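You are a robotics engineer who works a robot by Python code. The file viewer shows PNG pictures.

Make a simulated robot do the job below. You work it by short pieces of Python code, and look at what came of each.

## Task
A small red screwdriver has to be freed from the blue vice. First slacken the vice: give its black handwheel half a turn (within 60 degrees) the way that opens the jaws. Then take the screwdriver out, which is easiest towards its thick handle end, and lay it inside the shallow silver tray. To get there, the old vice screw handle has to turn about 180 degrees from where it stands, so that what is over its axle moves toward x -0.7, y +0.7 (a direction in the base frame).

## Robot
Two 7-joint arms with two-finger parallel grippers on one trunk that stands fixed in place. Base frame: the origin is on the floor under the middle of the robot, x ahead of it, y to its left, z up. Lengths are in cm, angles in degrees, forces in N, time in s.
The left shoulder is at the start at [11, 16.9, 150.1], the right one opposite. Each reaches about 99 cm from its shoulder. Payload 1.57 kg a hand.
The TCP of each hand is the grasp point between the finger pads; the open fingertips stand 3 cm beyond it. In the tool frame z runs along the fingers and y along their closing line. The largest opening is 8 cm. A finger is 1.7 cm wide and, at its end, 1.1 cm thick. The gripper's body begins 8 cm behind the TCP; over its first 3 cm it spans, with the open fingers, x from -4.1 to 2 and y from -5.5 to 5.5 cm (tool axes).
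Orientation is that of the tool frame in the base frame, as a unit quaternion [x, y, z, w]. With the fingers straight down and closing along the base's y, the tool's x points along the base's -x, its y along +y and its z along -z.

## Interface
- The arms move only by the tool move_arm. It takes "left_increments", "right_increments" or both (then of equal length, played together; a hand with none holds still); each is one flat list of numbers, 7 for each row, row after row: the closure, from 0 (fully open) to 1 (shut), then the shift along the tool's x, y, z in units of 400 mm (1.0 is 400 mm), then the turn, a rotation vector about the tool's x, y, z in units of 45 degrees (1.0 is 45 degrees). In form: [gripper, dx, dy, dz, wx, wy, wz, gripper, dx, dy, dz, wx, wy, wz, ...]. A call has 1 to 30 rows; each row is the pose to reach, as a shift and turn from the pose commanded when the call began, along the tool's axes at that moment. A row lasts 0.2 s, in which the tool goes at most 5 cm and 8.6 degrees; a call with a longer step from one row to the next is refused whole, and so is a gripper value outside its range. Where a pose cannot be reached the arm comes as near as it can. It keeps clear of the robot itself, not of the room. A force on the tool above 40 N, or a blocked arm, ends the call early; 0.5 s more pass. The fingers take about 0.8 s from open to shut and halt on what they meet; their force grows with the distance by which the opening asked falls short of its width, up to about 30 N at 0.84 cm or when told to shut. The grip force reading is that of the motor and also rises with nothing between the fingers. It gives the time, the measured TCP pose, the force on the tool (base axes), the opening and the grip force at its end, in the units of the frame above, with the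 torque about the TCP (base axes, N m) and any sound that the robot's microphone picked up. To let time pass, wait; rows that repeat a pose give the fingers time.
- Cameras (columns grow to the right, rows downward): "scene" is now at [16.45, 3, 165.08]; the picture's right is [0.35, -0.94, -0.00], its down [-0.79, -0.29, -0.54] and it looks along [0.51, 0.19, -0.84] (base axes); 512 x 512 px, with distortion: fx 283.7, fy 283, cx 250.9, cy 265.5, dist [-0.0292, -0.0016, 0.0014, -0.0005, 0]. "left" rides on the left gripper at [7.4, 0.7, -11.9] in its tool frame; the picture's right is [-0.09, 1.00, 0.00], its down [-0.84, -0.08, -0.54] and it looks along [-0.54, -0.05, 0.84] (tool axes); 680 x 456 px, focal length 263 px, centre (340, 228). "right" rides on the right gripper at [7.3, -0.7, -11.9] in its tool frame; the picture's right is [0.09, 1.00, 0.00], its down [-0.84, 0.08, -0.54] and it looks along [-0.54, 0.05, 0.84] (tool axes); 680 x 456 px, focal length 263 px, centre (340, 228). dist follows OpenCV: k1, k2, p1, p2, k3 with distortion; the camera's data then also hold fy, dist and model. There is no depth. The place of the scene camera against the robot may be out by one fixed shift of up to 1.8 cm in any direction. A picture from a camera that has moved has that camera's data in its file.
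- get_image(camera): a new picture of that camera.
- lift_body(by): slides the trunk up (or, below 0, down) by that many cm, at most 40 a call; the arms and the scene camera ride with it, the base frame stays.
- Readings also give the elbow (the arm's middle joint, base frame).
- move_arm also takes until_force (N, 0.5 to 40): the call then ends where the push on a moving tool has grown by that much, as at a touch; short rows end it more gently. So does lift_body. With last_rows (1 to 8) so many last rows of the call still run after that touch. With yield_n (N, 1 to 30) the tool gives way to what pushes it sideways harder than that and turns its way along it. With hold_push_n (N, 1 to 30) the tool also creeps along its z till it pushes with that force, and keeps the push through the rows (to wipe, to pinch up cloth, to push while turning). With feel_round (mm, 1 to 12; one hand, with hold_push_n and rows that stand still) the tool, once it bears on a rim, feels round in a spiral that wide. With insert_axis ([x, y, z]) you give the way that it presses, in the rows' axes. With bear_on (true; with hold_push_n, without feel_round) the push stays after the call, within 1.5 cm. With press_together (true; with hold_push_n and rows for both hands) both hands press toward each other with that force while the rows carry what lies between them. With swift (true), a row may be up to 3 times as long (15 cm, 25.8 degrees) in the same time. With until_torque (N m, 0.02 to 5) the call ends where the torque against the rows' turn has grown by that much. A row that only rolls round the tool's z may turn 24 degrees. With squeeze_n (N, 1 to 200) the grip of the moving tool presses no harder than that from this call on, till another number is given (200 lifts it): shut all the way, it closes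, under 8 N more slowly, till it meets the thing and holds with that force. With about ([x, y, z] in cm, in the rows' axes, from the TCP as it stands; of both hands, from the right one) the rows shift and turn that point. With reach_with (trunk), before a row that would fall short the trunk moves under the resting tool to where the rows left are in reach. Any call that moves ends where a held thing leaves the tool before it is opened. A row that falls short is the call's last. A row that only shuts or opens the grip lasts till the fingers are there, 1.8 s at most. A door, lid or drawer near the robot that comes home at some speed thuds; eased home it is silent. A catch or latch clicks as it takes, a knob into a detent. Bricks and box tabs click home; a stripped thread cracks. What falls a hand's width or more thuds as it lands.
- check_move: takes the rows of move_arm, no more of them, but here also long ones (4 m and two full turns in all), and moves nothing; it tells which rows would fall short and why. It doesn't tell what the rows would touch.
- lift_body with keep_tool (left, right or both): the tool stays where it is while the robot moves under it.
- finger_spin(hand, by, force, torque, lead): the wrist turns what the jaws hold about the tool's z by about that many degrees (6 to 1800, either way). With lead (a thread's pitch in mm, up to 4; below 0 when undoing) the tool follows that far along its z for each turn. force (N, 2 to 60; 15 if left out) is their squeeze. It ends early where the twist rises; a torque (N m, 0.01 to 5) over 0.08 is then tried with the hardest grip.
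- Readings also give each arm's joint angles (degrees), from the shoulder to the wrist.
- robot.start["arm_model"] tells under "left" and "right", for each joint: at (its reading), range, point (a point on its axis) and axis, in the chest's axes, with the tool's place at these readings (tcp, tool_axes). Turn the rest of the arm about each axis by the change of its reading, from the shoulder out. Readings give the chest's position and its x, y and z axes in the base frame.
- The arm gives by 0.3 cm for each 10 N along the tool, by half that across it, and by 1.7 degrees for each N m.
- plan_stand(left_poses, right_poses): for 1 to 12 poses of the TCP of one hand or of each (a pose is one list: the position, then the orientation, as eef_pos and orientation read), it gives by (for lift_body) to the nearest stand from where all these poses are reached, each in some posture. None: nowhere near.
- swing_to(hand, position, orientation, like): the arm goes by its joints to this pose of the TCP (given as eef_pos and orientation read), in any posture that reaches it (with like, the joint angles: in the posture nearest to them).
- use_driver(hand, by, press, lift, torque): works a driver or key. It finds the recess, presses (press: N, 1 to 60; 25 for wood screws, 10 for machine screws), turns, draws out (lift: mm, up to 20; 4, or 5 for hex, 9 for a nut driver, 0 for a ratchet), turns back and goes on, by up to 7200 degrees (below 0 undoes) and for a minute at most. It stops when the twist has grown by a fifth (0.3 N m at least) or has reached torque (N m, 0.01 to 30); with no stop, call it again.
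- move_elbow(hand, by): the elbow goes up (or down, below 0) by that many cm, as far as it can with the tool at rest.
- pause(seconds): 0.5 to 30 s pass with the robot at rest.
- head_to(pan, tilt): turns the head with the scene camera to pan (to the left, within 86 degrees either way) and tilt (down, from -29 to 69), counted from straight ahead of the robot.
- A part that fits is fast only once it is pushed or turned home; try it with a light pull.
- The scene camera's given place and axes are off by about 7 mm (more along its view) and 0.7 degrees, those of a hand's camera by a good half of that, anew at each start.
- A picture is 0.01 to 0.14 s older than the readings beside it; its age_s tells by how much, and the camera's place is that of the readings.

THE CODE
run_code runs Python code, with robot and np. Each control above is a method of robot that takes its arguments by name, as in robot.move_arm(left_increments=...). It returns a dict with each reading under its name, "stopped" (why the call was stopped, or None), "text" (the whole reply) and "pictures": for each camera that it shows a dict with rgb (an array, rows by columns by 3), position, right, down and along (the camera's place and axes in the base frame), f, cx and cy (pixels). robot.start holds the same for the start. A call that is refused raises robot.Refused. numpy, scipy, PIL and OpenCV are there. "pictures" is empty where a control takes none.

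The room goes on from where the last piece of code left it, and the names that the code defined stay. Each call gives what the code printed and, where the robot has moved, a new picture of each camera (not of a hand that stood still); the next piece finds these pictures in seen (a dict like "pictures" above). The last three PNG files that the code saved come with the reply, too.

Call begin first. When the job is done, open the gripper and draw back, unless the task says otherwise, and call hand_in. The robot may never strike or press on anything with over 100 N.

Request:
begin()

```text
The code runs in /workdir/runs/start0.
t: 0.0
left_eef_pos: [63.06, 33.48, 124.49]
left_orientation: [-0.001, 1.0, -0.001, -0.001]
left_ft_force: [1.0, 0.3, 0.1]
left_torque: [-0.01, -0.03, -0.03]
left_opening: 8.02
left_grasp_force: 0.2
left_joint angles: [65.4, 37.1, -29.3, 4.8, 20.8, -39.6, 1.9]
left_elbow: [43.07, 34.22, 146.31]
right_eef_pos: [71.33, -16.54, 124.99]
right_orientation: [0.0, 1.0, -0.001, -0.002]
right_ft_force: [-0.4, 0.4, 0.1]
right_torque: [0.0, -0.02, 0.01]
right_opening: 8.0
right_grasp_force: 0.0
right_joint angles: [13.3, 37.3, -8.6, 0.6, 6.9, -37.7, 5.5]
right_elbow: [51.4, -18.65, 148.2]
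trunk travel left (down, up): [-81.5, 7.5]
chest position: [0.46, 0.04, 141.65]
chest axes: [[1.0, 0.0002, -0.0035], [-0.0002, 1.0, -0.0006], [0.0035, 0.0006, 1.0]]
head pan, tilt: [20.2, 57.2]
at 0 s; pictures: scene, right, left
```

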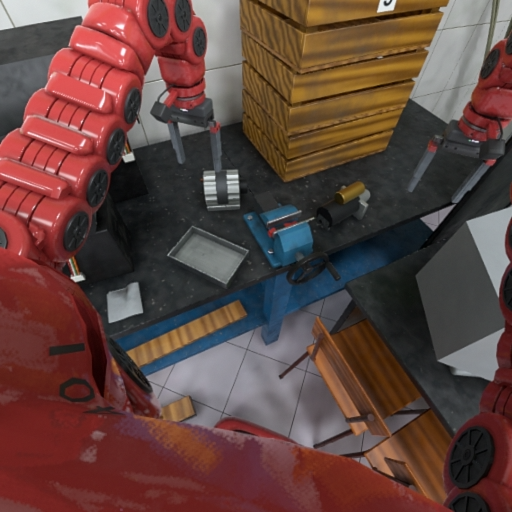

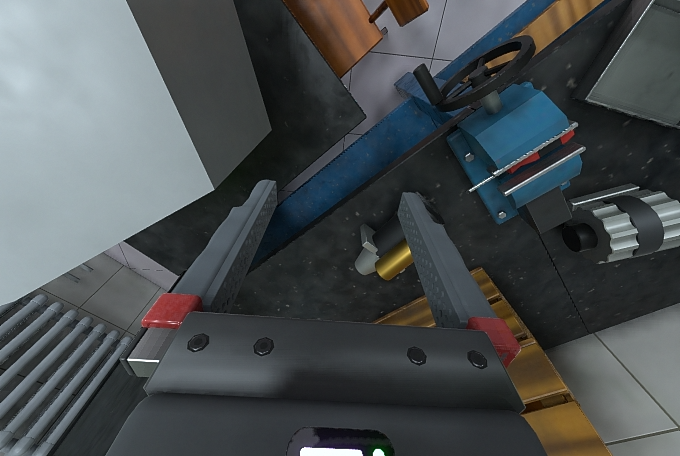

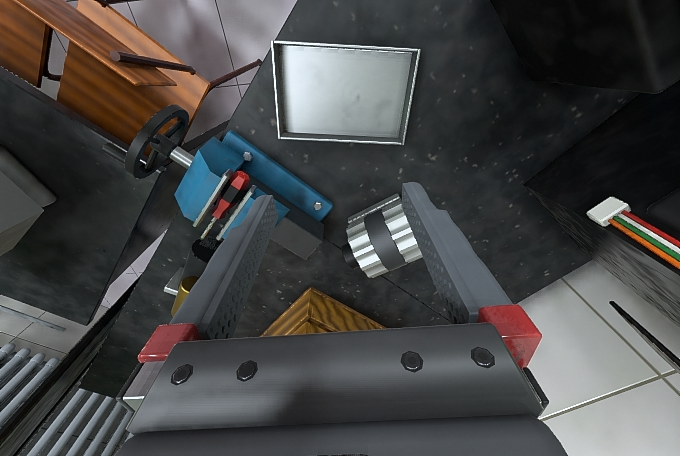

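```python
import numpy as np, cv2, json
from PIL import Image
s=robot.start
print(s.keys())
for k,v in s.items():
    if k not in('pictures','text'): print(k,v)
for c,p in s['pictures'].items():
    print(c,{k:v for k,v in p.items() if k!='rgb'})
def crop(p,box,sc,name):
    im=Image.fromarray(p['rgb']).crop(box); im=im.resize((im.width*sc,im.height*sc),Image.LANCZOS); im.save(name)
P=s['pictures']
crop(P['scene'],(150,150,390,320),4,'a.png')
crop(P['right'],(400,10,680,280),4,'b.png')
crop(P['left'],(90,20,440,300),3,'c.png')
```

```text
dict_keys(['stopped', 'text', 't', 'left_eef_pos', 'left_orientation', 'left_ft_force', 'left_torque', 'left_opening', 'left_grasp_force', 'left_joint angles', 'left_elbow', 'right_eef_pos', 'right_orientation', 'right_ft_force', 'right_torque', 'right_opening', 'right_grasp_force', 'right_joint angles', 'right_elbow', 'trunk travel left (down, up)', 'chest position', 'chest axes', 'head pan, tilt', 'pictures', 'arm_model'])
stopped None
t 0.0
left_eef_pos [63.06, 33.48, 124.49]
left_orientation [-0.001, 1.0, -0.001, -0.001]
left_ft_force [1.0, 0.3, 0.1]
left_torque [-0.01, -0.03, -0.03]
left_opening 8.02
left_grasp_force 0.2
left_joint angles [65.4, 37.1, -29.3, 4.8, 20.8, -39.6, 1.9]
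left_elbow [43.07, 34.22, 146.31]
right_eef_pos [71.33, -16.54, 124.99]
right_orientation [0.0, 1.0, -0.001, -0.002]
right_ft_force [-0.4, 0.4, 0.1]
right_torque [0.0, -0.02, 0.01]
right_opening 8.0
right_grasp_force 0.0
right_joint angles [13.3, 37.3, -8.6, 0.6, 6.9, -37.7, 5.5]
right_elbow [51.4, -18.65, 148.2]
trunk travel left (down, up) [-81.5, 7.5]
chest position [0.46, 0.04, 141.65]
chest axes [[1.0, 0.0002, -0.0035], [-0.0002, 1.0, -0.0006], [0.0035, 0.0006, 1.0]]
head pan, tilt [20.2, 57.2]
arm_model {'left': {'at': [65.38, 37.08, -29.33, 4.82, 20.77, -39.64, 1.95], 'range': [[-141.0, 141.0], [-24.0, 37.0], [-36.0, 36.0], [-17.0, 37.0], [-164.0, 164.0], [-39.0, 39.0], [-172.0, 172.0]], 'point': [[10.48, 16.85, 8.6], [14.29, 25.05, -6.04], [21.02, 33.0, -2.11], [42.82, 33.98, 4.95], [47.84, 33.81, 7.76], [61.95, 33.34, 4.98], [61.99, 33.34, -1.02]], 'axis': [[-0.0035, -0.0006, 1.0], [2.7272, -1.2499, 0.0087], [-0.3085, -0.6602, 1.8625], [0.569, -3.7606, -1.2387], [-0.8718, 0.0291, -0.4889], [-0.0996, -2.9983, -0.001], [-0.006, -0.0001, 1.0]], 'slides': [False, False, False, False, False, False, False], 'tcp': [62.08, 33.34, -16.52], 'tool_axes': [[-1.0, -0.0008, -0.006], [-0.0008, 1.0, 0.0001], [0.006, 0.0001, -1.0]]}, 'right': {'at': [13.29, 37.31, -8.65, 0.58, 6.9, -37.71, 5.54], 'range': [[-141.0, 141.0], [-24.0, 37.0], [-36.0, 36.0], [-17.0, 37.0], [-164.0, 164.0], [-39.0, 39.0], [-172.0, 172.0]], 'point': [[10.48, -17.03, 8.58], [19.33, -19.1, -6.0], [29.85, -20.7, -1.69], [51.12, -18.7, 6.92], [56.38, -18.19, 9.21], [70.44, -16.83, 5.41], [70.47, -16.83, -0.59]], 'axis': [[0.0035, 0.0006, -1.0], [-0.6898, -2.9196, -0.0041], [0.7329, -0.1705, -1.853], [0.1938, -3.9708, 0.4421], [0.9135, 0.0888, 0.3969], [0.29, -2.986, 0.0006], [0.0045, 0.0002, -1.0]], 'slides':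 [False, False, False, False, False, False, False], 'tcp': [70.54, -16.82, -16.09], 'tool_axes': [[-1.0, -0.0001, -0.0045], [-0.0001, 1.0, 0.0002], [0.0045, 0.0002, -1.0]]}}
scene {'position': array([ 16.45,   3.  , 165.08]), 'right': array([ 3.455e-01, -9.384e-01, -6.000e-04]), 'down': array([-0.7907, -0.2908, -0.5387]), 'along': array([ 0.5053,  0.1866, -0.8425]), 'f': 283.7, 'cx': 250.9, 'cy': 265.5, 'fy': 283.0, 'dist': array([-0.0292, -0.0016,  0.0014, -0.0005,  0.    ]), 'model': 'radial', 'age_s': 0.034}
right {'position': array([ 64.02, -17.26, 136.95]), 'right': array([-9.190e-02,  9.957e-01, -1.000e-04]), 'down': array([0.8391, 0.0775, 0.5385]), 'along': array([ 0.5363,  0.0494, -0.8426]), 'f': 263.4, 'cx': 340.0, 'cy': 228.0, 'age_s': 0.029}
left {'position': array([ 55.69,  34.2 , 136.45]), 'right': array([ 9.150e-02,  9.958e-01, -4.000e-04]), 'down': array([ 0.8366, -0.0766,  0.5425]), 'along': array([ 0.5403, -0.0501, -0.84  ]), 'f': 263.4, 'cx': 340.0, 'cy': 228.0, 'age_s': 0.029}
at 0 s; pictures: a.png, b.png, c.png
```

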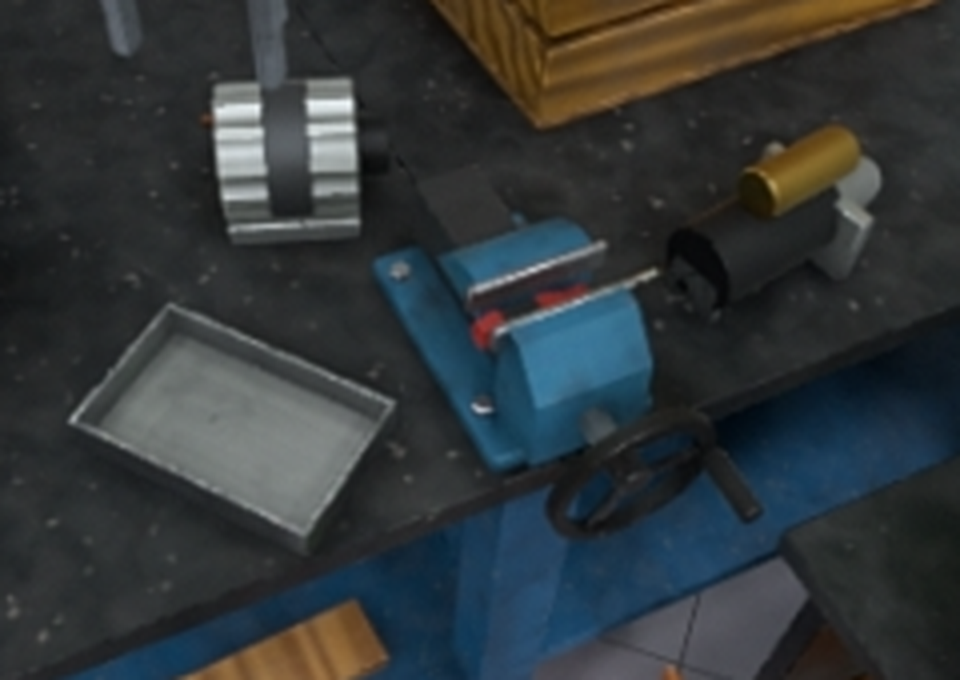

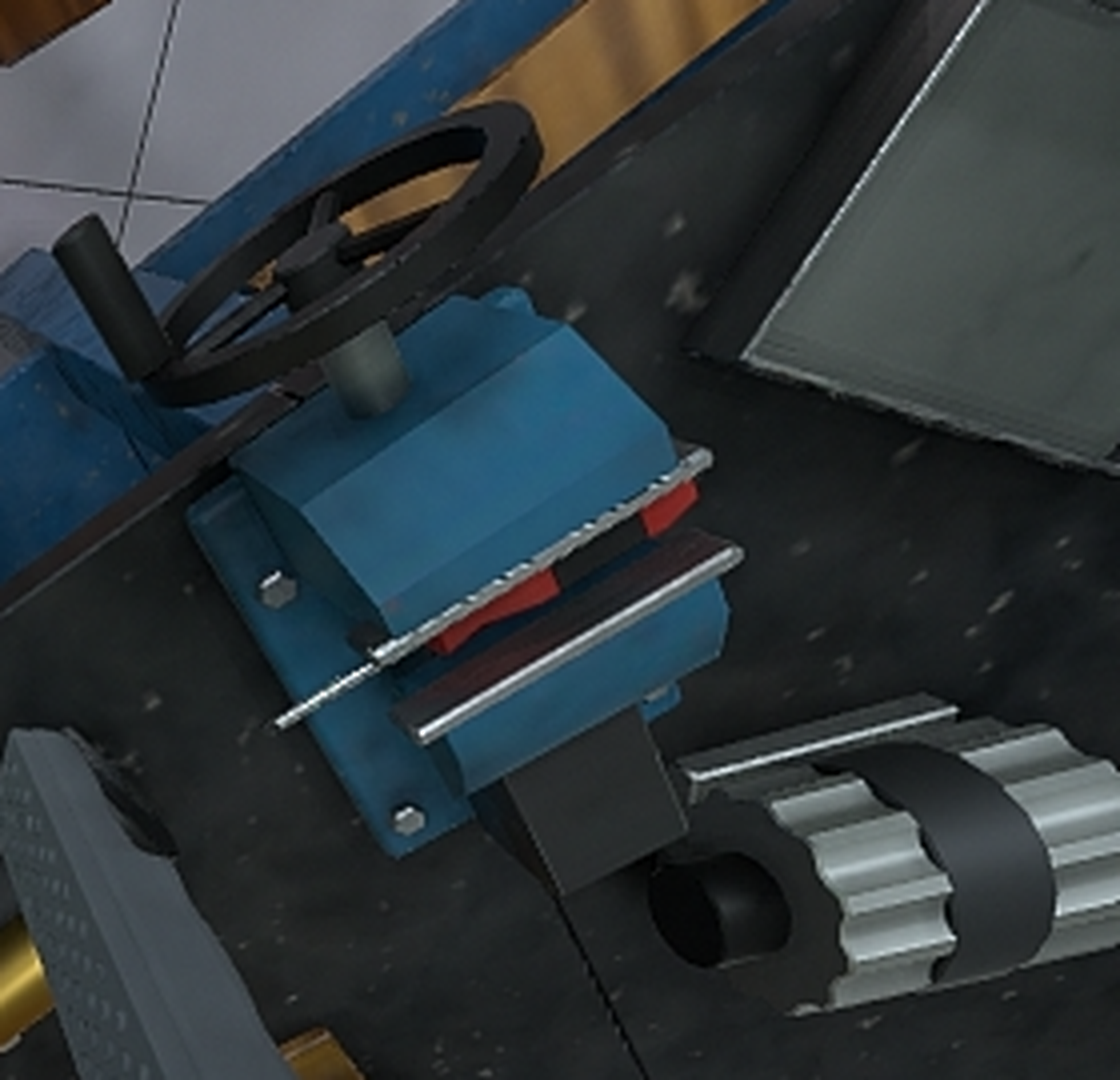

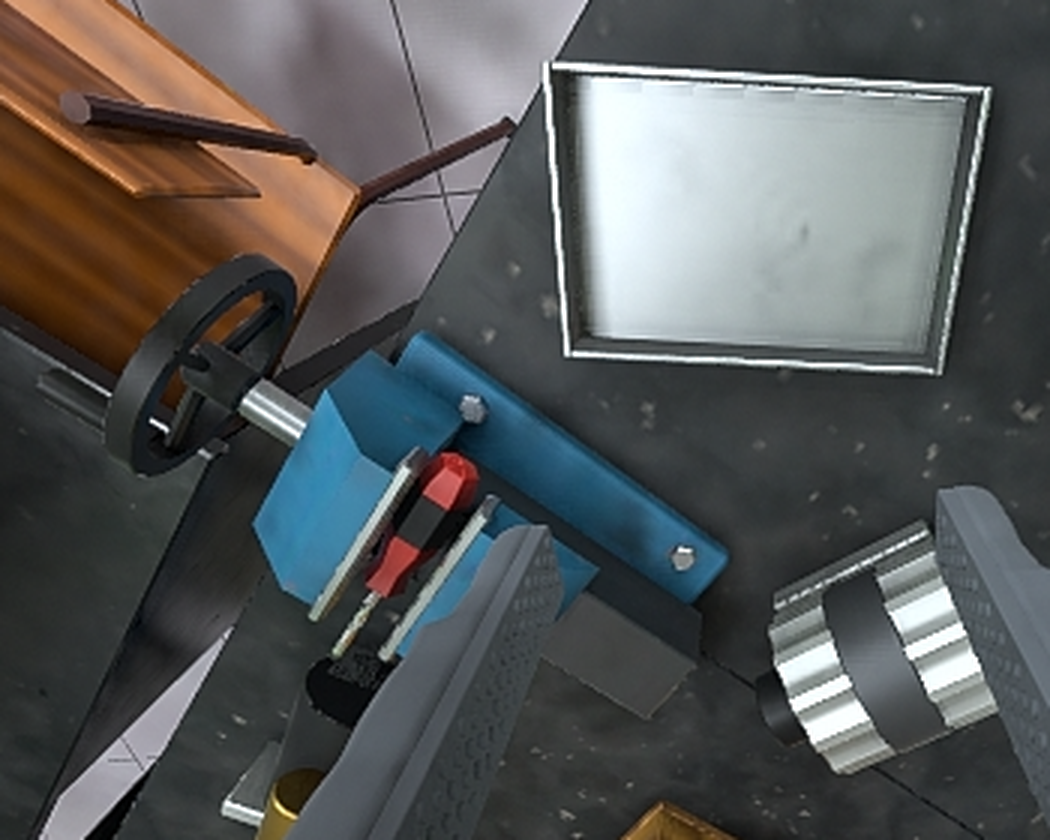

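```python
from scipy.spatial.transform import Rotation as R
def ray(p,u,v):
    if 'dist' in p and p.get('dist') is not None:
        K=np.array([[p['f'],0,p['cx']],[0,p.get('fy',p['f']),p['cy']],[0,0,1.]])
        x,y=cv2.undistortPoints(np.array([[[u,v]]],float),K,np.array(p['dist'],float))[0,0]
    else:
        x=(u-p['cx'])/p['f'];y=(v-p['cy'])/p['f']
    d=x*np.array(p['right'])+y*np.array(p['down'])+np.array(p['along'])
    return np.array(p['position'],float),d/np.linalg.norm(d)
def proj(p,X):
    d=np.array(X,float)-np.array(p['position'])
    x,y,z=d@p['right'],d@p['down'],d@p['along']
    x/=z;y/=z
    if 'dist' in p and p.get('dist') is not None:
        k1,k2,p1,p2,k3=p['dist'];r2=x*x+y*y;k=1+k1*r2+k2*r2*r2+k3*r2**3
        x,y=x*k+2*p1*x*y+p2*(r2+2*x*x),y*k+p1*(r2+2*y*y)+2*p2*x*y
    return np.array([p['cx']+p['f']*x,p['cy']+p.get('fy',p['f'])*y])
def tri(obs):
    A=np.zeros((3,3));b=np.zeros(3);rs=[]
    for p,u,v in obs:
        o,d=ray(p,u,v);M=np.eye(3)-np.outer(d,d);A+=M;b+=M@o;rs.append((o,M))
    X=np.linalg.solve(A,b)
    return X,[round(float(np.linalg.norm(M@(X-o))),2) for o,M in rs]
def onz(p,u,v,z):
    o,d=ray(p,u,v);return o+d*(z-o[2])/d[2]
np.set_printoptions(precision=2,suppress=True,linewidth=160)
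P0=robot.start['pictures']
S=lambda u,v:(P0['scene'],150+u/4-.5,150+v/4-.5)
Rr=lambda u,v:(P0['right'],400+u/4-.5,10+v/4-.5)
L=lambda u,v:(P0['left'],90+u/3-.5,20+v/3-.5)
F={'nj_h':[Rr(708,458),L(415,452),S(497,333)],'nj_t':[Rr(375,657),L(315,618)],
'fj_h':[Rr(740,552),L(492,498),S(470,293)],'fj_t':[Rr(422,738),L(385,658),S(605,245)],
'tip':[Rr(277,725),L(335,657),S(657,272)],'crank_end':[Rr(75,235),L(42,380),S(750,512)],
'hub':[Rr(310,250),L(195,362),S(628,468)],'bolt1':[L(682,557),S(400,270)],'bolt2':[L(473,408),S(483,405)],
'tray1':[Rr(745,357),L(567,355),S(393,403)],'tray2':[L(548,65),S(305,537)],'tray3':[L(990,90),S(72,420)],'tray4':[L(941,373),S(171,305)],
'slide':[Rr(562,893),S(415,180)] ,'slide2':[Rr(688,830),L(650,717),S(415,180)]}
for k,o in F.items():
    print(k,*tri(o), tri(o[:2]) if len(o)>2 else '')
```

```text
nj_h [68.62 15.67 98.89] [0.18, 0.68, 0.81] (array([68.4 , 16.05, 98.39]), [0.1, 0.1])
nj_t [76.82  7.46 98.71] [0.35, 0.35] 
fj_h [71.55 18.78 98.83] [0.17, 0.78, 0.9] (array([71.33, 19.17, 98.24]), [0.17, 0.17])
fj_t [79.92 10.28 99.23] [0.54, 0.41, 0.66] (array([79.8 , 10.57, 98.88]), [0.3, 0.3])
tip [80.97  5.82 96.81] [0.62, 0.41, 0.56] (array([80.87,  6.04, 96.49]), [0.41, 0.41])
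crank_end [64.28 -6.03 92.81] [0.26, 0.29, 0.38] (array([64.17, -5.91, 92.54]), [0.15, 0.15])
hub [64.2   2.95 93.1 ] [0.69, 0.36, 0.74] (array([63.94,  2.81, 92.35]), [0.25, 0.25])
bolt1 [79.96 27.19 90.19] [0.3, 0.3] 
bolt2 [69.14 15.93 89.41] [0.28, 0.28] 
tray1 [66.02 22.51 90.44] [0.41, 0.21, 0.3] (array([65.92, 22.59, 90.14]), [0.27, 0.27])
tray2 [52.79 24.57 89.8 ] [0.03, 0.03] 
tray3 [55.67 45.67 91.03] [0.11, 0.11] 
tray4 [68.86 43.64 91.33] [0.06, 0.06] 
slide [92.35 29.96 88.66] [0.41, 0.41] 
slide2 [84.17 25.79 98.14] [1.44, 1.9, 1.28] (array([84.36, 24.98, 98.44]), [1.52, 1.52])
at 0 s; pictures: none, as the robot has not moved
```

```python
ST={'r':robot.start}
def upd(r):
    ST['r']=r;return r
def pose(h,r=None):
    r=r or ST['r'];return np.array(r[h+'_eef_pos'],float),R.from_quat(r[h+'_orientation'])
def frame(z,y):
    z=np.array(z,float);z/=np.linalg.norm(z);y=np.array(y,float);y=y-z*(y@z);y/=np.linalg.norm(y)
    return R.from_matrix(np.c_[np.cross(y,z),y,z])
def row(p0,R0,p,Rt,g):
    return [float(g)]+list(R0.inv().apply(np.array(p)-p0)/40.)+list(np.degrees((R0.inv()*Rt).as_rotvec())/45.)
def path(p0,R0,p,Rt,step=3.,ang=6.):
    rv=(R0.inv()*Rt).as_rotvec()
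    n=max(1,int(np.ceil(max(np.linalg.norm(np.array(p)-p0)/step,np.degrees(np.linalg.norm(rv))/ang))))
    return [(p0+(np.array(p)-p0)*i/n,R0*R.from_rotvec(rv*i/n)) for i in range(1,n+1)]
def rows(h,pts,g):
    p0,R0=pose(h);out=[]
    for i,(p,Rt) in enumerate(pts): out+=row(p0,R0,p,Rt,g[i] if hasattr(g,'__len__') else g)
    return [float(x) for x in out]
def show(r,h):
    print('stopped:',r['stopped'],'| t',r['t'],'| pos',r[h+'_eef_pos'],'q',r[h+'_orientation'],'F',r[h+'_ft_force'],'T',r[h+'_torque'],'open',r[h+'_opening'],'gf',r[h+'_grasp_force'],'\n  j',r[h+'_joint angles'],'elbow',r[h+'_elbow'],'chest',r['chest position'], {k:v for k,v in r.items() if 'sound' in k})
def play(h,pts,g,**kw):
    r=upd(robot.move_arm(**{h+'_increments':rows(h,pts,g)},**kw));show(r,h);return r
def goto(h,p,Rt,g,step=3.,ang=6.,**kw):
    p0,R0=pose(h);pts=path(p0,R0,p,Rt,step,ang)
    while pts:
        r=play(h,pts[:30],g,**kw);pts=pts[30:]
        if r['stopped']:break
    return r
def chk(h,pts,g=0):
    r=robot.check_move(**{h+'_increments':rows(h,pts,g)});print(r['text']);return r
for i,(pan,tilt) in enumerate([(-15,55),(15,30),(50,50)]):
    r=upd(robot.head_to(pan=pan,tilt=tilt))
    p=r['pictures'].get('scene') or robot.get_image(camera='scene')['pictures']['scene']
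    globals()['H%d'%i]=p
    crop(p,(0,0,512,512),2,'h%d.png'%i)
r=upd(robot.head_to(pan=10,tilt=55))
print(r['text'])
```

```text
t: 5.6
left_eef_pos: [63.06, 33.48, 124.53]
left_orientation: [-0.001, 1.0, -0.001, -0.001]
left_ft_force: [1.1, 0.3, -0.4]
left_torque: [0.01, 0.02, -0.01]
left_opening: 8.02
left_grasp_force: 0.1
left_joint angles: [65.2, 37.1, -29.2, 4.8, 20.8, -39.7, 1.9]
left_elbow: [43.54, 34.26, 146.59]
right_eef_pos: [71.35, -16.58, 124.96]
right_orientation: [0.0, 1.0, -0.001, -0.002]
right_ft_force: [0.3, -0.2, -0.5]
right_torque: [0.0, -0.01, -0.02]
right_opening: 8.0
right_grasp_force: 0.0
right_joint angles: [12.4, 37.3, -8.1, 0.5, 6.4, -37.7, 5.2]
right_elbow: [51.89, -18.2, 148.19]
trunk travel left (down, up): [-81.5, 7.5]
chest position: [0.46, 0.05, 141.65]
chest axes: [[1.0, 0.0, -0.0035], [0.0, 1.0, -0.0006], [0.0035, 0.0006, 1.0]]
head pan, tilt: [10.1, 55.0]
at 6 s; pictures: scene, h0.png, h1.png, h2.png
```

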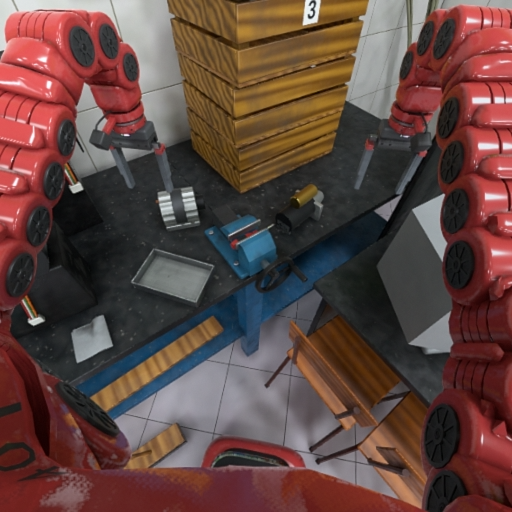

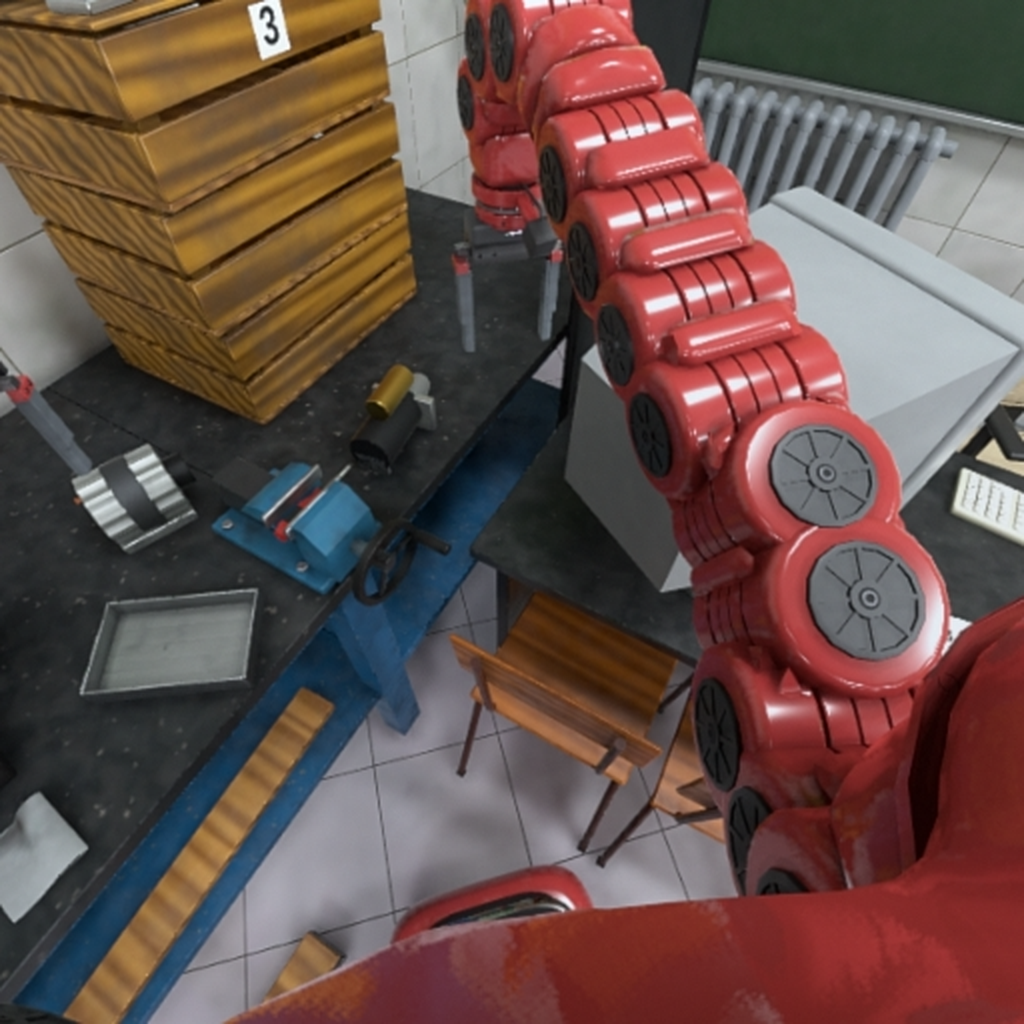

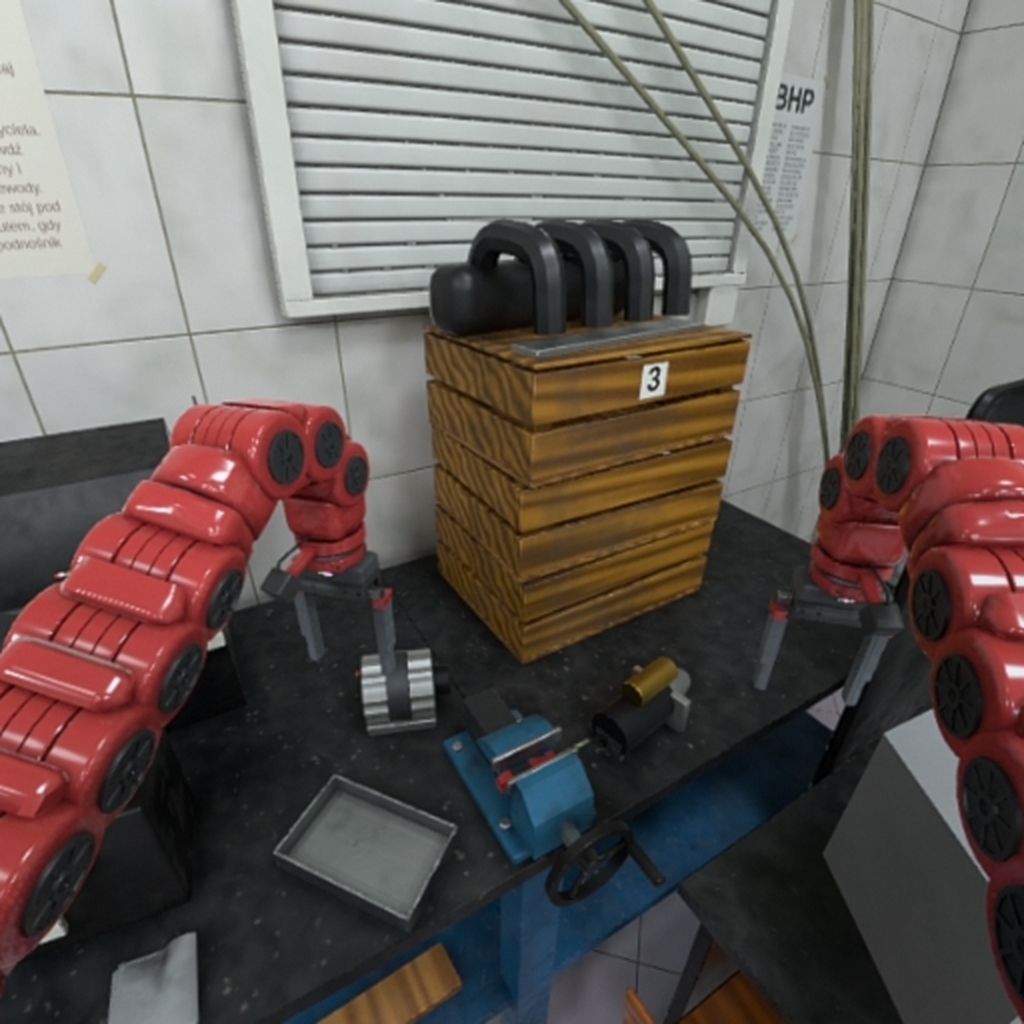

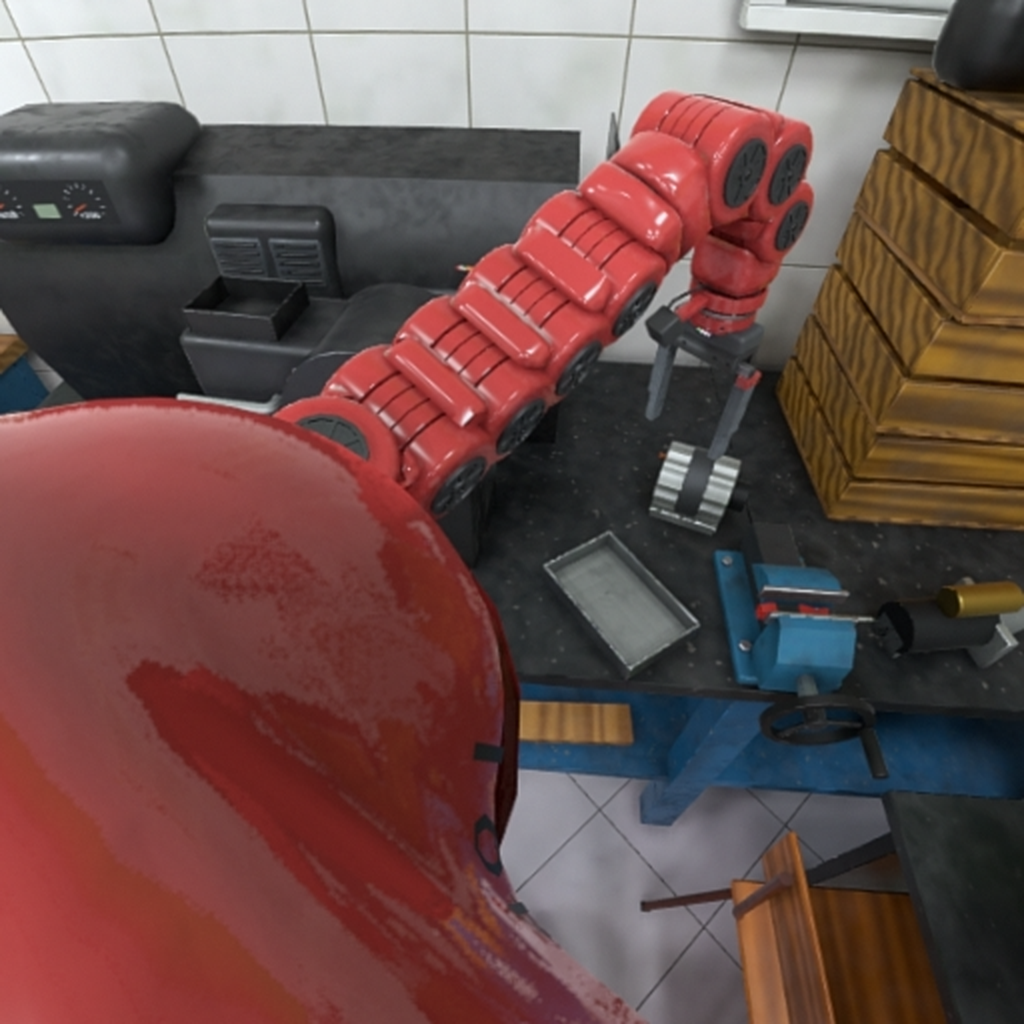

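```python
sc,rc,lc=P0['scene'],P0['right'],P0['left']
for k,o in {'mon_top':[(rc,213,190),(sc,468,222)],'mon_bot':[(rc,271,129),(sc,415,275)],'desk_corner':[(rc,366,113),(sc,345,287),(H0,236,274),(H2,442,396)],
 'crate_bot':[(sc,285,181),(H0,131,211),(H1,262,331),(H2,415,259)],'mon_bot2':[(sc,438,362),(H0,331,295)],'chair':[(sc,316,317),(H0,226,317),(H2,396,416)]}.items():
    print(k,*tri(o))
print('mon bot2',onz(sc,438,362,78), 'mon top far', [onz(H0,u,v,z) for u,v in[(402,93),(511,175)] for z in (105,115)])
print('black thing',onz(sc,132,272,88),onz(sc,147,195,88),onz(sc,88,287,88))
print('bench edge',onz(sc,110,337,88),onz(sc,450,205,88))
AM=robot.start['arm_model']
def fk(h,q,chest):
    m=AM[h];T=np.eye(4);pts=[]
    for i in range(7):
        a=np.array(m['axis'][i]);p=np.array(m['point'][i])
        pts.append(T[:3,:3]@p+T[:3,3])
        Ri=R.from_rotvec(a*np.radians(q[i]-m['at'][i])).as_matrix()
        Ti=np.eye(4);Ti[:3,:3]=Ri;Ti[:3,3]=p-Ri@p;T=T@Ti
    C=np.array(robot.start['chest axes']).T
    tcp=T[:3,:3]@np.array(m['tcp'])+T[:3,3];Rt=T[:3,:3]@np.array(m['tool_axes']).T
    return C@tcp+chest,R.from_matrix(C@Rt),np.array([C@p+chest for p in pts])
for h in('left','right'):
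    p,Rt,pts=fk(h,ST['r'][h+'_joint angles'],np.array(ST['r']['chest position']));print(p,Rt.as_quat());print(pts)
```

```text
mon_top [ 74.26 -28.19 116.29] [0.94, 0.94]
mon_bot [ 74.42 -28.11  91.94] [0.5, 0.5]
desk_corner [ 72.59 -11.44  78.06] [0.45, 0.86, 0.61, 0.05]
crate_bot [96.28 19.38 95.82] [0.07, 0.27, 0.09, 0.29]
mon_bot2 [ 48.4  -34.21  94.73] [0.24, 0.24]
chair [54.04 -4.23 85.11] [0.27, 0.18, 0.13]
mon bot2 [ 55.67 -43.    78.  ] mon top far [array([ 134.87, -107.26,  105.  ]), array([115.35, -89.86, 115.  ]), array([  71.52, -110.89,  105.  ]), array([ 62.49, -92.88, 115.  ])]
black thing [47.28 54.87 88.  ] [79.29 68.98 88.  ] [37.82 64.81 88.  ]
bench edge [26.79 48.85 88.  ] [114.78 -41.73  88.  ]
[ 62.46  33.4  124.96] [-0.  1. -0. -0.]
[[ 10.97  16.91 150.2 ]
 [ 14.75  25.09 135.54]
 [ 21.51  33.02 139.46]
 [ 43.32  34.03 146.48]
 [ 48.35  33.87 149.28]
 [ 62.46  33.41 146.46]
 [ 62.46  33.41 140.46]]
[ 70.94 -16.72 125.28] [ 0.  1. -0. -0.]
[[ 10.97 -16.97 150.2 ]
 [ 19.8  -18.91 135.59]
 [ 30.37 -20.34 139.86]
 [ 51.66 -18.44 148.43]
 [ 56.94 -17.96 150.68]
 [ 70.98 -16.7  146.78]
 [ 70.97 -16.71 140.78]]
at 6 s; pictures: none, as the robot has not moved
```

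```python
print('chair',tri([(sc,381,438),(H0,330,375)]),onz(sc,381,438,85),onz(H0,330,375,85))
a=np.array([.70,.714,0]);a/=np.linalg.norm(a);up=np.array([0,0,1.]);rt=np.cross(a,up)
hub=np.array([64,2.9,92.4])
def crankR(roll,pitch):
    # roll>0: hand leans to the right of the axle; pitch>0: hand leans toward the robot
    z=-up*np.cos(np.radians(pitch))+a*np.sin(np.radians(pitch))
    return R.from_rotvec(a*np.radians(roll))*frame(z,-rt)
print(crankR(30,20).as_matrix())
def PL(p,Rt): return [float(x) for x in p]+[float(x) for x in Rt.as_quat()]
rp=[]
for th,ro in[(0,30),(60,-30),(60,30),(120,-30),(120,30),(180,-30)]:
    p=hub-3.5*a+6*(rt*np.cos(np.radians(th))+up*np.sin(np.radians(th)));rp.append(PL(p,crankR(ro,20)))
lp=[PL([69,18.5,97],frame(-up,a)),PL([69,18.5,97],frame(-up+rt,a)),PL([61,34,91],frame(-up,a)),PL([61,34,95],frame(-up+rt,a))]
print(robot.plan_stand(right_poses=rp)['text']);print(robot.plan_stand(left_poses=lp)['text'])
from scipy.optimize import least_squares
def ik(h,p,Rt,chest,q0,w=0.01):
    lo,hi=np.array(AM[h]['range']).T;mid=(lo+hi)/2;half=(hi-lo)/2
    def f(q):
        pp,RR,_=fk(h,q,chest);return np.r_[pp-p,20*(RR*Rt.inv()).as_rotvec(),w*10*((q-mid)/half)**3]
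    s=least_squares(f,np.clip(q0,lo+.1,hi-.1),bounds=(lo,hi));return s.x,np.linalg.norm(s.fun[:6])
for dz in(-10,-20,-30):
    ch=np.array([.46,.05,141.65+dz]);print(dz)
    for h,ps in(('right',rp),('left',lp)):
        q=np.array(ST['r'][h+'_joint angles'])
        for x in ps:
            q,e=ik(h,np.array(x[:3]),R.from_quat(x[3:]),ch,q);print(h,q.round(0),round(e,2),fk(h,q,ch)[2][[2,3,5]].round(0).tolist())
```

```text
chair (array([ 33.36, -36.27,  58.92]), [0.96, 0.96]) [ 28.5  -26.37  85.  ] [ 30.06 -28.16  85.  ]
[[-0.78 -0.62 -0.1 ]
 [-0.55  0.61  0.57]
 [-0.3   0.5  -0.81]]
by: -10.0
by: -10.0
-10
right [ 21.  27. -12.  -1.  32. -28. -43.] 0.0 [[30.0, -23.0, 124.0], [53.0, -22.0, 121.0], [68.0, -16.0, 110.0]]
right [  6.  35. -36. -17. -50.  -9.  61.] 0.16 [[31.0, -18.0, 129.0], [40.0, 3.0, 131.0], [52.0, 0.0, 115.0]]
right [  25.   30.  -27.  -14. -119.   13.  119.] 0.0 [[30.0, -25.0, 126.0], [50.0, -14.0, 126.0], [66.0, -14.0, 115.0]]
right [  21.   35.  -36.  -17. -164.    6.  165.] 9.06 [[30.0, -23.0, 129.0], [44.0, -5.0, 131.0], [58.0, 3.0, 121.0]]
right [ 19.  32. -30. -17. -97.  12. 107.] 0.0 [[31.0, -23.0, 127.0], [48.0, -8.0, 129.0], [61.0, -10.0, 115.0]]
right [ -4.  32. -36. -17. -56. -12.  75.] 1.17 [[31.0, -15.0, 127.0], [37.0, 8.0, 127.0], [46.0, 8.0, 110.0]]
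left [ 17.  31. -10.  -2.   1. -28. -42.] 0.0 [[31.0, 20.0, 126.0], [53.0, 19.0, 129.0], [69.0, 18.0, 119.0]]
left [ 59.  28. -25.  -7.  52. -13. -90.] 0.0 [[24.0, 32.0, 124.0], [46.0, 36.0, 126.0], [58.0, 29.0, 112.0]]
left [ 46.  29. -19.  -5.  -1. -22. -52.] 0.0 [[27.0, 29.0, 125.0], [49.0, 32.0, 128.0], [61.0, 34.0, 113.0]]
left [  79.   27.  -25.   -7.   48.  -17. -105.] 0.0 [[17.0, 36.0, 124.0], [37.0, 47.0, 124.0], [50.0, 45.0, 110.0]]
-20
right [ 32.  31. -20.  -0.  37. -30. -32.] 0.0 [[29.0, -27.0, 116.0], [52.0, -24.0, 117.0], [68.0, -16.0, 110.0]]
right [ 24.  37. -36.  -1.  -6. -29.  -0.] 6.15 [[29.0, -24.0, 120.0], [44.0, -7.0, 123.0], [59.0, 4.0, 116.0]]
right [ 40.  33. -27.   1.  42. -32. -20.] 0.0 [[27.0, -29.0, 117.0], [49.0, -24.0, 119.0], [66.0, -14.0, 115.0]]
right [ 14.  37. -36.  -1.  -8. -30.   9.] 7.42 [[30.0, -21.0, 120.0], [42.0, -1.0, 123.0], [55.0, 11.0, 115.0]]
right [ 45.  34. -34.   1.  45. -30. -14.] 0.0 [[26.0, -31.0, 118.0], [47.0, -22.0, 120.0], [61.0, -10.0, 115.0]]
right [-10.  37. -33. -17. -32. -12.  52.] 3.12 [[30.0, -13.0, 120.0], [35.0, 10.0, 123.0], [46.0, 9.0, 107.0]]
left [ -5.  34.   7.  -1.  -3. -32. -53.] 0.0 [[30.0, 12.0, 118.0], [51.0, 16.0, 126.0], [69.0, 18.0, 119.0]]
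left [  -7.   36.   26.  -10.   36.  -21. -106.] 0.0 [[30.0, 12.0, 119.0], [44.0, 28.0, 125.0], [58.0, 29.0, 112.0]]
left [ -7.  33.  21.  -3.  -7. -29. -79.] 0.0 [[30.0, 12.0, 117.0], [48.0, 25.0, 123.0], [61.0, 34.0, 113.0]]
left [  15.   35.   25.  -11.   32.  -25. -121.] 0.0 [[30.0, 19.0, 118.0], [39.0, 39.0, 125.0], [50.0, 45.0, 110.0]]
-30
right [ 36.  33. -22.   3.  45. -35. -19.] 0.0 [[28.0, -28.0, 108.0], [50.0, -25.0, 111.0], [68.0, -16.0, 110.0]]
right [ 32.  37. -36.   9.  -0. -39.  -9.] 5.72 [[28.0, -27.0, 110.0], [45.0, -12.0, 113.0], [59.0, 2.0, 117.0]]
right [ 38.  34. -24.   6.  50. -37.  -6.] 0.0 [[27.0, -29.0, 108.0], [50.0, -24.0, 112.0], [66.0, -14.0, 115.0]]
right [ 24.  37. -36.   8.  -2. -39.  -3.] 7.77 [[29.0, -24.0, 110.0], [44.0, -7.0, 113.0], [57.0, 7.0, 116.0]]
right [ 44.  34. -31.   8.  50. -37.   5.] 0.0 [[26.0, -30.0, 108.0], [48.0, -23.0, 110.0], [61.0, -10.0, 115.0]]
right [ 17.  37. -36.   5.  -4. -39.   4.] 8.17 [[30.0, -22.0, 110.0], [43.0, -3.0, 113.0], [55.0, 13.0, 113.0]]
left [ 25.  37. -14.   2.  11. -39. -38.] 0.0 [[29.0, 23.0, 109.0], [50.0, 21.0, 119.0], [69.0, 19.0, 118.0]]
left [ 76.  37. -36.   3.  52. -25. -42.] 0.59 [[18.0, 35.0, 109.0], [41.0, 35.0, 115.0], [59.0, 30.0, 112.0]]
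left [ 71.  37. -33.   3.  20. -37. -43.] 0.0 [[20.0, 34.0, 109.0], [42.0, 34.0, 115.0], [61.0, 34.0, 112.0]]
left [ 97.  37. -36.   0.  62. -27. -68.] 0.71 [[12.0, 36.0, 109.0], [32.0, 44.0, 115.0], [51.0, 45.0, 110.0]]
at 6 s; pictures: scene
```

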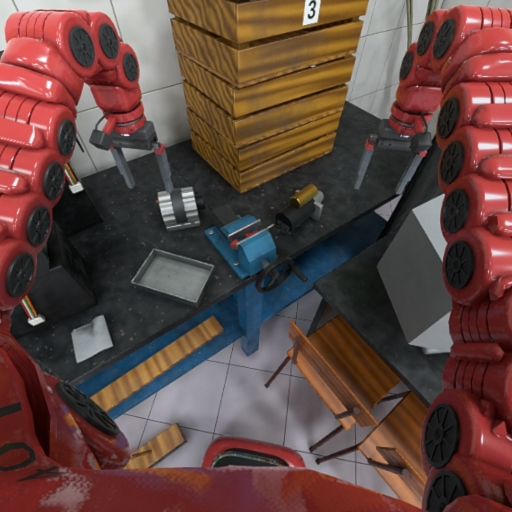

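```python
lo,hi=np.array(AM['right']['range']).T
for dz in(0,-4,-8):
  ch=np.array([.46,.05,141.65+dz])
  for pitch in (0,15):
    print('dz',dz,'pitch',pitch)
    for th,ro in[(0,40),(0,0),(60,-20),(60,40),(120,-20),(120,40),(180,0),(180,-20)]:
        p=hub-3.5*a+6*(rt*np.cos(np.radians(th))+up*np.sin(np.radians(th)))
        q,e=ik('right',p,crankR(ro,pitch),ch,np.array([15,30,-15,-5,10,-25,-30.]))
        print('  ',th,ro,q.round(0),round(e,2),fk('right',q,ch)[2][[3,5]].round(0).tolist())
```

```text
dz 0 pitch 0
   0 40 [  0.  21.   1.   6.  28. -35. -41.] 5.56 [[51.0, -17.0, 121.0], [68.0, -14.0, 112.0]]
   0 0 [-10.  25.  -2.  -1.  -1. -24. -31.] 0.0 [[52.0, -7.0, 128.0], [66.0, -4.0, 114.0]]
   60 -20 [  1.  29. -21.  -7. -27. -20.  10.] 0.0 [[49.0, -1.0, 134.0], [58.0, 3.0, 118.0]]
   60 40 [ -2.  23.   1.   6.  31. -38. -38.] 2.92 [[52.0, -16.0, 123.0], [70.0, -12.0, 116.0]]
   120 -20 [ -5.  29. -23.  -9. -26. -19.  20.] 0.0 [[46.0, 3.0, 135.0], [54.0, 8.0, 118.0]]
   120 40 [ -6.  22.   1.   6.  33. -38. -35.] 0.61 [[52.0, -13.0, 122.0], [68.0, -7.0, 114.0]]
   180 0 [  1.  26. -19.  -5.  -8. -20.  -5.] 0.0 [[49.0, -2.0, 130.0], [57.0, 5.0, 114.0]]
   180 -20 [-10.  26. -21.  -8. -34. -19.  27.] 0.0 [[45.0, 5.0, 130.0], [52.0, 10.0, 113.0]]
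dz 0 pitch 15
   0 40 [  4.  20.   2.   6.  37. -33. -44.] 3.25 [[50.0, -20.0, 119.0], [67.0, -17.0, 110.0]]
   0 0 [ 16.  25. -19.  -3.  -2. -17. -25.] 0.0 [[52.0, -14.0, 129.0], [62.0, -8.0, 113.0]]
   60 -20 [  8.  29. -29. -12. -44. -11.  37.] 0.0 [[46.0, -2.0, 135.0], [55.0, -1.0, 117.0]]
   60 40 [  2.  22.   2.   5.  40. -35. -41.] 0.4 [[51.0, -19.0, 122.0], [69.0, -15.0, 114.0]]
   120 -20 [  5.  29. -33. -14. -49. -11.  54.] 0.0 [[43.0, 2.0, 135.0], [50.0, 3.0, 117.0]]
   120 40 [ 13.  25.  -9.  -2.  35. -28. -45.] 0.0 [[53.0, -18.0, 127.0], [65.0, -11.0, 114.0]]
   180 0 [  6.  27. -22. -10.  -8. -10.  -1.] 0.0 [[49.0, -4.0, 132.0], [53.0, 1.0, 113.0]]
   180 -20 [-60.  26.  22. -10.  -7.  -7. -24.] 0.0 [[42.0, 7.0, 130.0], [48.0, 6.0, 112.0]]
dz -4 pitch 0
   0 40 [  0.  23.   1.   6.  29. -37. -40.] 4.47 [[52.0, -17.0, 119.0], [70.0, -14.0, 111.0]]
   0 0 [  4.  27. -12.  -2.  -4. -25. -24.] 0.0 [[53.0, -9.0, 127.0], [66.0, -4.0, 114.0]]
   60 -20 [  2.  31. -22.  -8. -20. -20.   8.] 0.0 [[48.0, -1.0, 134.0], [58.0, 3.0, 118.0]]
   60 40 [ -2.  24.   1.   5.  31. -39. -37.] 2.02 [[53.0, -16.0, 122.0], [71.0, -12.0, 115.0]]
   120 -20 [ -4.  32. -24. -10. -19. -19.  17.] 0.0 [[45.0, 3.0, 135.0], [54.0, 8.0, 118.0]]
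   120 40 [ -3.  25.  -1.   2.  31. -37. -37.] 0.0 [[53.0, -13.0, 124.0], [69.0, -7.0, 114.0]]
   180 0 [  3.  29. -21.  -7.  -3. -20.  -5.] 0.0 [[49.0, -2.0, 130.0], [57.0, 5.0, 114.0]]
   180 -20 [ -8.  29. -23.  -9. -28. -19.  25.] 0.0 [[45.0, 5.0, 130.0], [52.0, 10.0, 113.0]]
dz -4 pitch 15
   0 40 [  4.  22.   2.   6.  38. -35. -42.] 2.03 [[51.0, -20.0, 117.0], [69.0, -17.0, 109.0]]
   0 0 [ 19.  28. -21.  -5.   2. -17. -24.] 0.0 [[52.0, -14.0, 129.0], [62.0, -8.0, 113.0]]
   60 -20 [  6.  32. -28. -13. -30. -10.  26.] 0.0 [[46.0, -1.0, 135.0], [55.0, -1.0, 117.0]]
   60 40 [  7.  25.  -2.   1.  37. -33. -44.] 0.0 [[54.0, -20.0, 124.0], [69.0, -15.0, 114.0]]
   120 -20 [  1.  32. -31. -15. -34. -10.  42.] 0.0 [[42.0, 4.0, 135.0], [50.0, 3.0, 117.0]]
   120 40 [ 20.  26. -15.  -3.  36. -28. -40.] 0.0 [[53.0, -19.0, 126.0], [65.0, -11.0, 114.0]]
   180 0 [  7.  30. -24. -11.   1. -11.  -6.] 0.0 [[49.0, -4.0, 132.0], [53.0, 1.0, 113.0]]
   180 -20 [  3.  28. -34. -14. -54. -12.  62.] 0.0 [[41.0, 4.0, 130.0], [48.0, 6.0, 112.0]]
dz -8 pitch 0
   0 40 [  0.  24.   1.   6.  30. -39. -38.] 3.54 [[53.0, -17.0, 117.0], [71.0, -14.0, 111.0]]
   0 0 [  9.  29. -17.  -3.  -1. -26. -21.] 0.0 [[52.0, -10.0, 127.0], [66.0, -4.0, 114.0]]
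   60 -20 [  2.  34. -23.  -9. -14. -20.   4.] 0.0 [[48.0, -1.0, 133.0], [58.0, 3.0, 118.0]]
   60 40 [ -1.  26.   1.   3.  31. -39. -37.] 1.43 [[54.0, -16.0, 122.0], [72.0, -12.0, 115.0]]
   120 -20 [ -5.  35. -23. -11. -12. -19.  12.] 0.0 [[45.0, 4.0, 134.0], [54.0, 8.0, 118.0]]
   120 40 [  0.  28.  -3.  -1.  31. -35. -37.] 0.0 [[54.0, -14.0, 125.0], [69.0, -7.0, 114.0]]
   180 0 [  4.  31. -23.  -8.   3. -21.  -6.] 0.0 [[49.0, -2.0, 130.0], [57.0, 5.0, 114.0]]
   180 -20 [ -8.  31. -24. -11. -20. -19.  22.] 0.0 [[44.0, 6.0, 130.0], [52.0, 10.0, 113.0]]
dz -8 pitch 15
   0 40 [  4.  23.   2.   5.  39. -36. -40.] 1.0 [[52.0, -20.0, 116.0], [70.0, -17.0, 109.0]]
   0 0 [ 21.  30. -23.  -6.   8. -17. -25.] 0.0 [[51.0, -14.0, 128.0], [62.0, -8.0, 113.0]]
   60 -20 [  4.  35. -26. -14. -16. -10.  12.] 0.0 [[46.0, -1.0, 135.0], [55.0, -1.0, 117.0]]
   60 40 [ 13.  28.  -6.  -1.  37. -32. -42.] 0.0 [[54.0, -21.0, 124.0], [69.0, -15.0, 114.0]]
   120 -20 [ -2.  35. -28. -15. -19.  -9.  26.] 0.0 [[42.0, 4.0, 135.0], [50.0, 3.0, 117.0]]
   120 40 [ 25.  28. -19.  -3.  38. -28. -36.] 0.0 [[52.0, -20.0, 125.0], [65.0, -11.0, 114.0]]
   180 0 [  8.  33. -25. -12.  12. -11. -13.] 0.0 [[48.0, -4.0, 131.0], [53.0, 1.0, 113.0]]
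   180 -20 [ -1.  32. -33. -15. -39. -10.  53.] 0.0 [[40.0, 5.0, 130.0], [48.0, 6.0, 112.0]]
at 6 s; pictures: none, as the robot has not moved
```

```python
r=upd(robot.lift_body(by=-8));show(r,'right');show(r,'left')
p0,R0=pose('right')
pts=path(p0,R0,[63,-6,106],crankR(15,15))
chk('right',pts)
```

```text
stopped: None | t 7.4 | pos [71.32, -16.75, 116.9] q [0.0, 1.0, -0.001, -0.002] F [-0.3, -0.6, 0.2] T [0.03, 0.01, 0.01] open 8.0 gf 0.1 
  j [12.7, 37.3, -8.3, 0.4, 6.6, -37.6, 5.2] elbow [51.85, -18.62, 140.34] chest [0.45, 0.14, 133.59] {}
stopped: None | t 7.4 | pos [62.89, 33.47, 116.6] q [-0.001, 1.0, -0.001, -0.001] F [-0.5, -0.5, 0.7] T [-0.03, 0.01, 0.02] open 8.02 gf 0.1 
  j [65.3, 36.9, -29.3, 4.9, 20.4, -39.7, 2.0] elbow [43.33, 33.86, 138.18] chest [0.45, 0.14, 133.59] {}
right hand would fall short: row 9 (row 9: joint 3, 6 at its end (1 is at the shoulder); short by 1.6 cm and 4.0 degrees; the last pose is in reach with the trunk moved by -5.0 cm; with reach_with the robot looks for a place from which the rows are in reach)
at 7 s; pictures: scene, right, left
```

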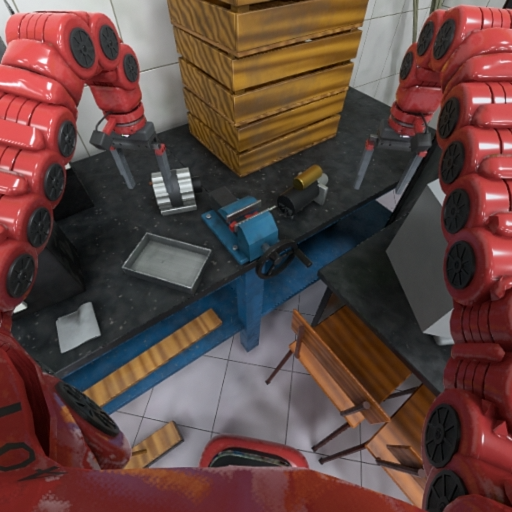

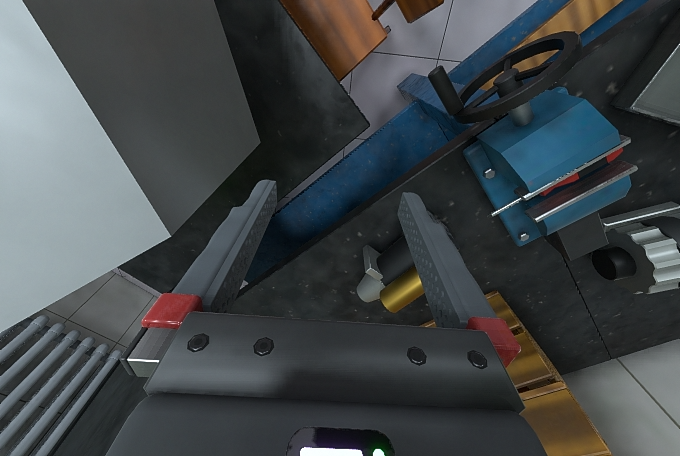

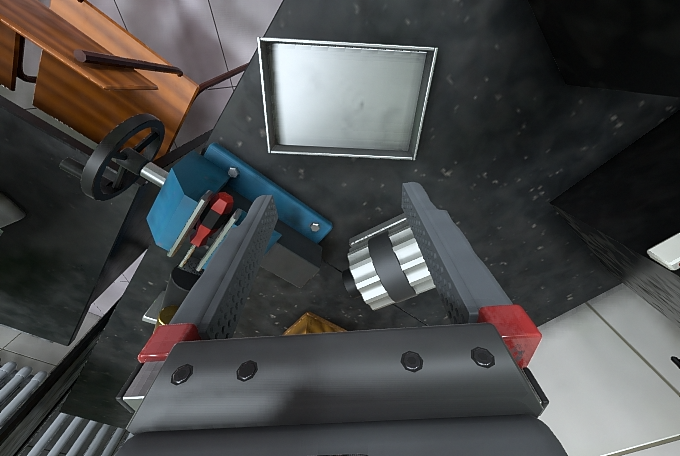

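```python
P1=dict(seen)
p0,R0=pose('right')
for tgt,ro,pi in[([65,-6,103],15,15),([64,-7,103],10,15),([65,-6,103],15,10)]:
    pts=path(p0,R0,tgt,crankR(ro,pi));chk('right',pts)
p0,R0=pose('left')
def sdR(pitch,yawaxis=None):
    # fingers close along the axle direction; pitch>0: fingers point toward the screwdriver tip
    return frame(-up*np.cos(np.radians(pitch))+rt*np.sin(np.radians(pitch)),a)
for tgt,pi in[([65,23,104],0),([65,23,104],20),([64,24,102],35)]:
    pts=path(p0,R0,tgt,sdR(pi));chk('left',pts)
```

```text
every row is in reach
right hand would fall short: row 8 (row 8: joint 3, 6 at its end (1 is at the shoulder); short by 2.2 cm and 6.0 degrees; the last pose is in reach with the trunk moved by 5.0 cm; with reach_with the robot looks for a place from which the rows are in reach)
every row is in reach
every row is in reach
left hand would fall short: row 4, 5, 6, 7, 8, 9 (row 4: joint 3, 6 at its end (1 is at the shoulder); short by 1.6 cm and 5.0 degrees; another posture of the arm reaches the last pose; with reach_with the robot looks for a place from which the rows are in reach)
left hand would fall short: row 3, 4, 5, 6, 7, 8, 9, 10 (row 3: joint 3, 6 at its end (1 is at the shoulder); short by 1.6 cm and 5.0 degrees; another posture of the arm reaches the last pose; with reach_with the robot looks for a place from which the rows are in reach)
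at 7 s; pictures: scene
```

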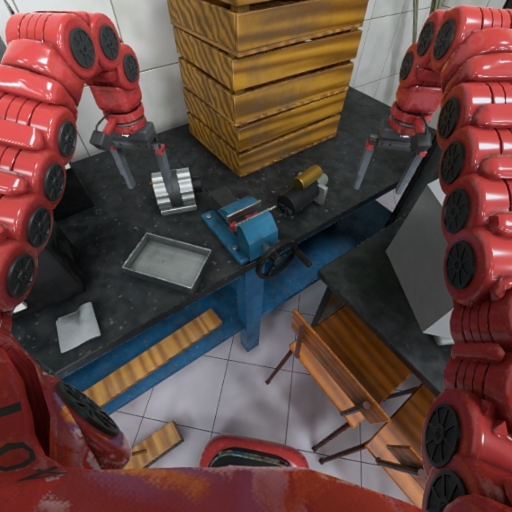

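```python
r=goto('right',[65,-6,103],crankR(15,15),0)
r=goto('left',[65,23,104],sdR(0),0)
```

```text
stopped: None | t 9.9 | pos [64.81, -5.89, 102.89] q [-0.366, 0.913, 0.169, 0.07] F [-0.4, 0.1, 1.2] T [-0.02, 0.04, 0.0] open 8.0 gf 0.0 
  j [53.3, 29.2, -35.7, 4.0, 17.8, -32.6, -22.1] elbow [46.24, -22.29, 126.09] chest [0.46, 0.06, 132.24] {}
stopped: None | t 12.3 | pos [64.95, 22.9, 103.99] q [0.379, 0.925, 0.002, 0.0] F [0.5, -0.5, 0.1] T [-0.01, -0.02, 0.04] open 8.02 gf 0.1 
  j [61.0, 35.1, -35.6, 1.7, 14.7, -33.8, -31.8] elbow [45.43, 27.1, 130.23] chest [0.48, 0.09, 131.22] {}
at 12 s; pictures: scene, right, left
```

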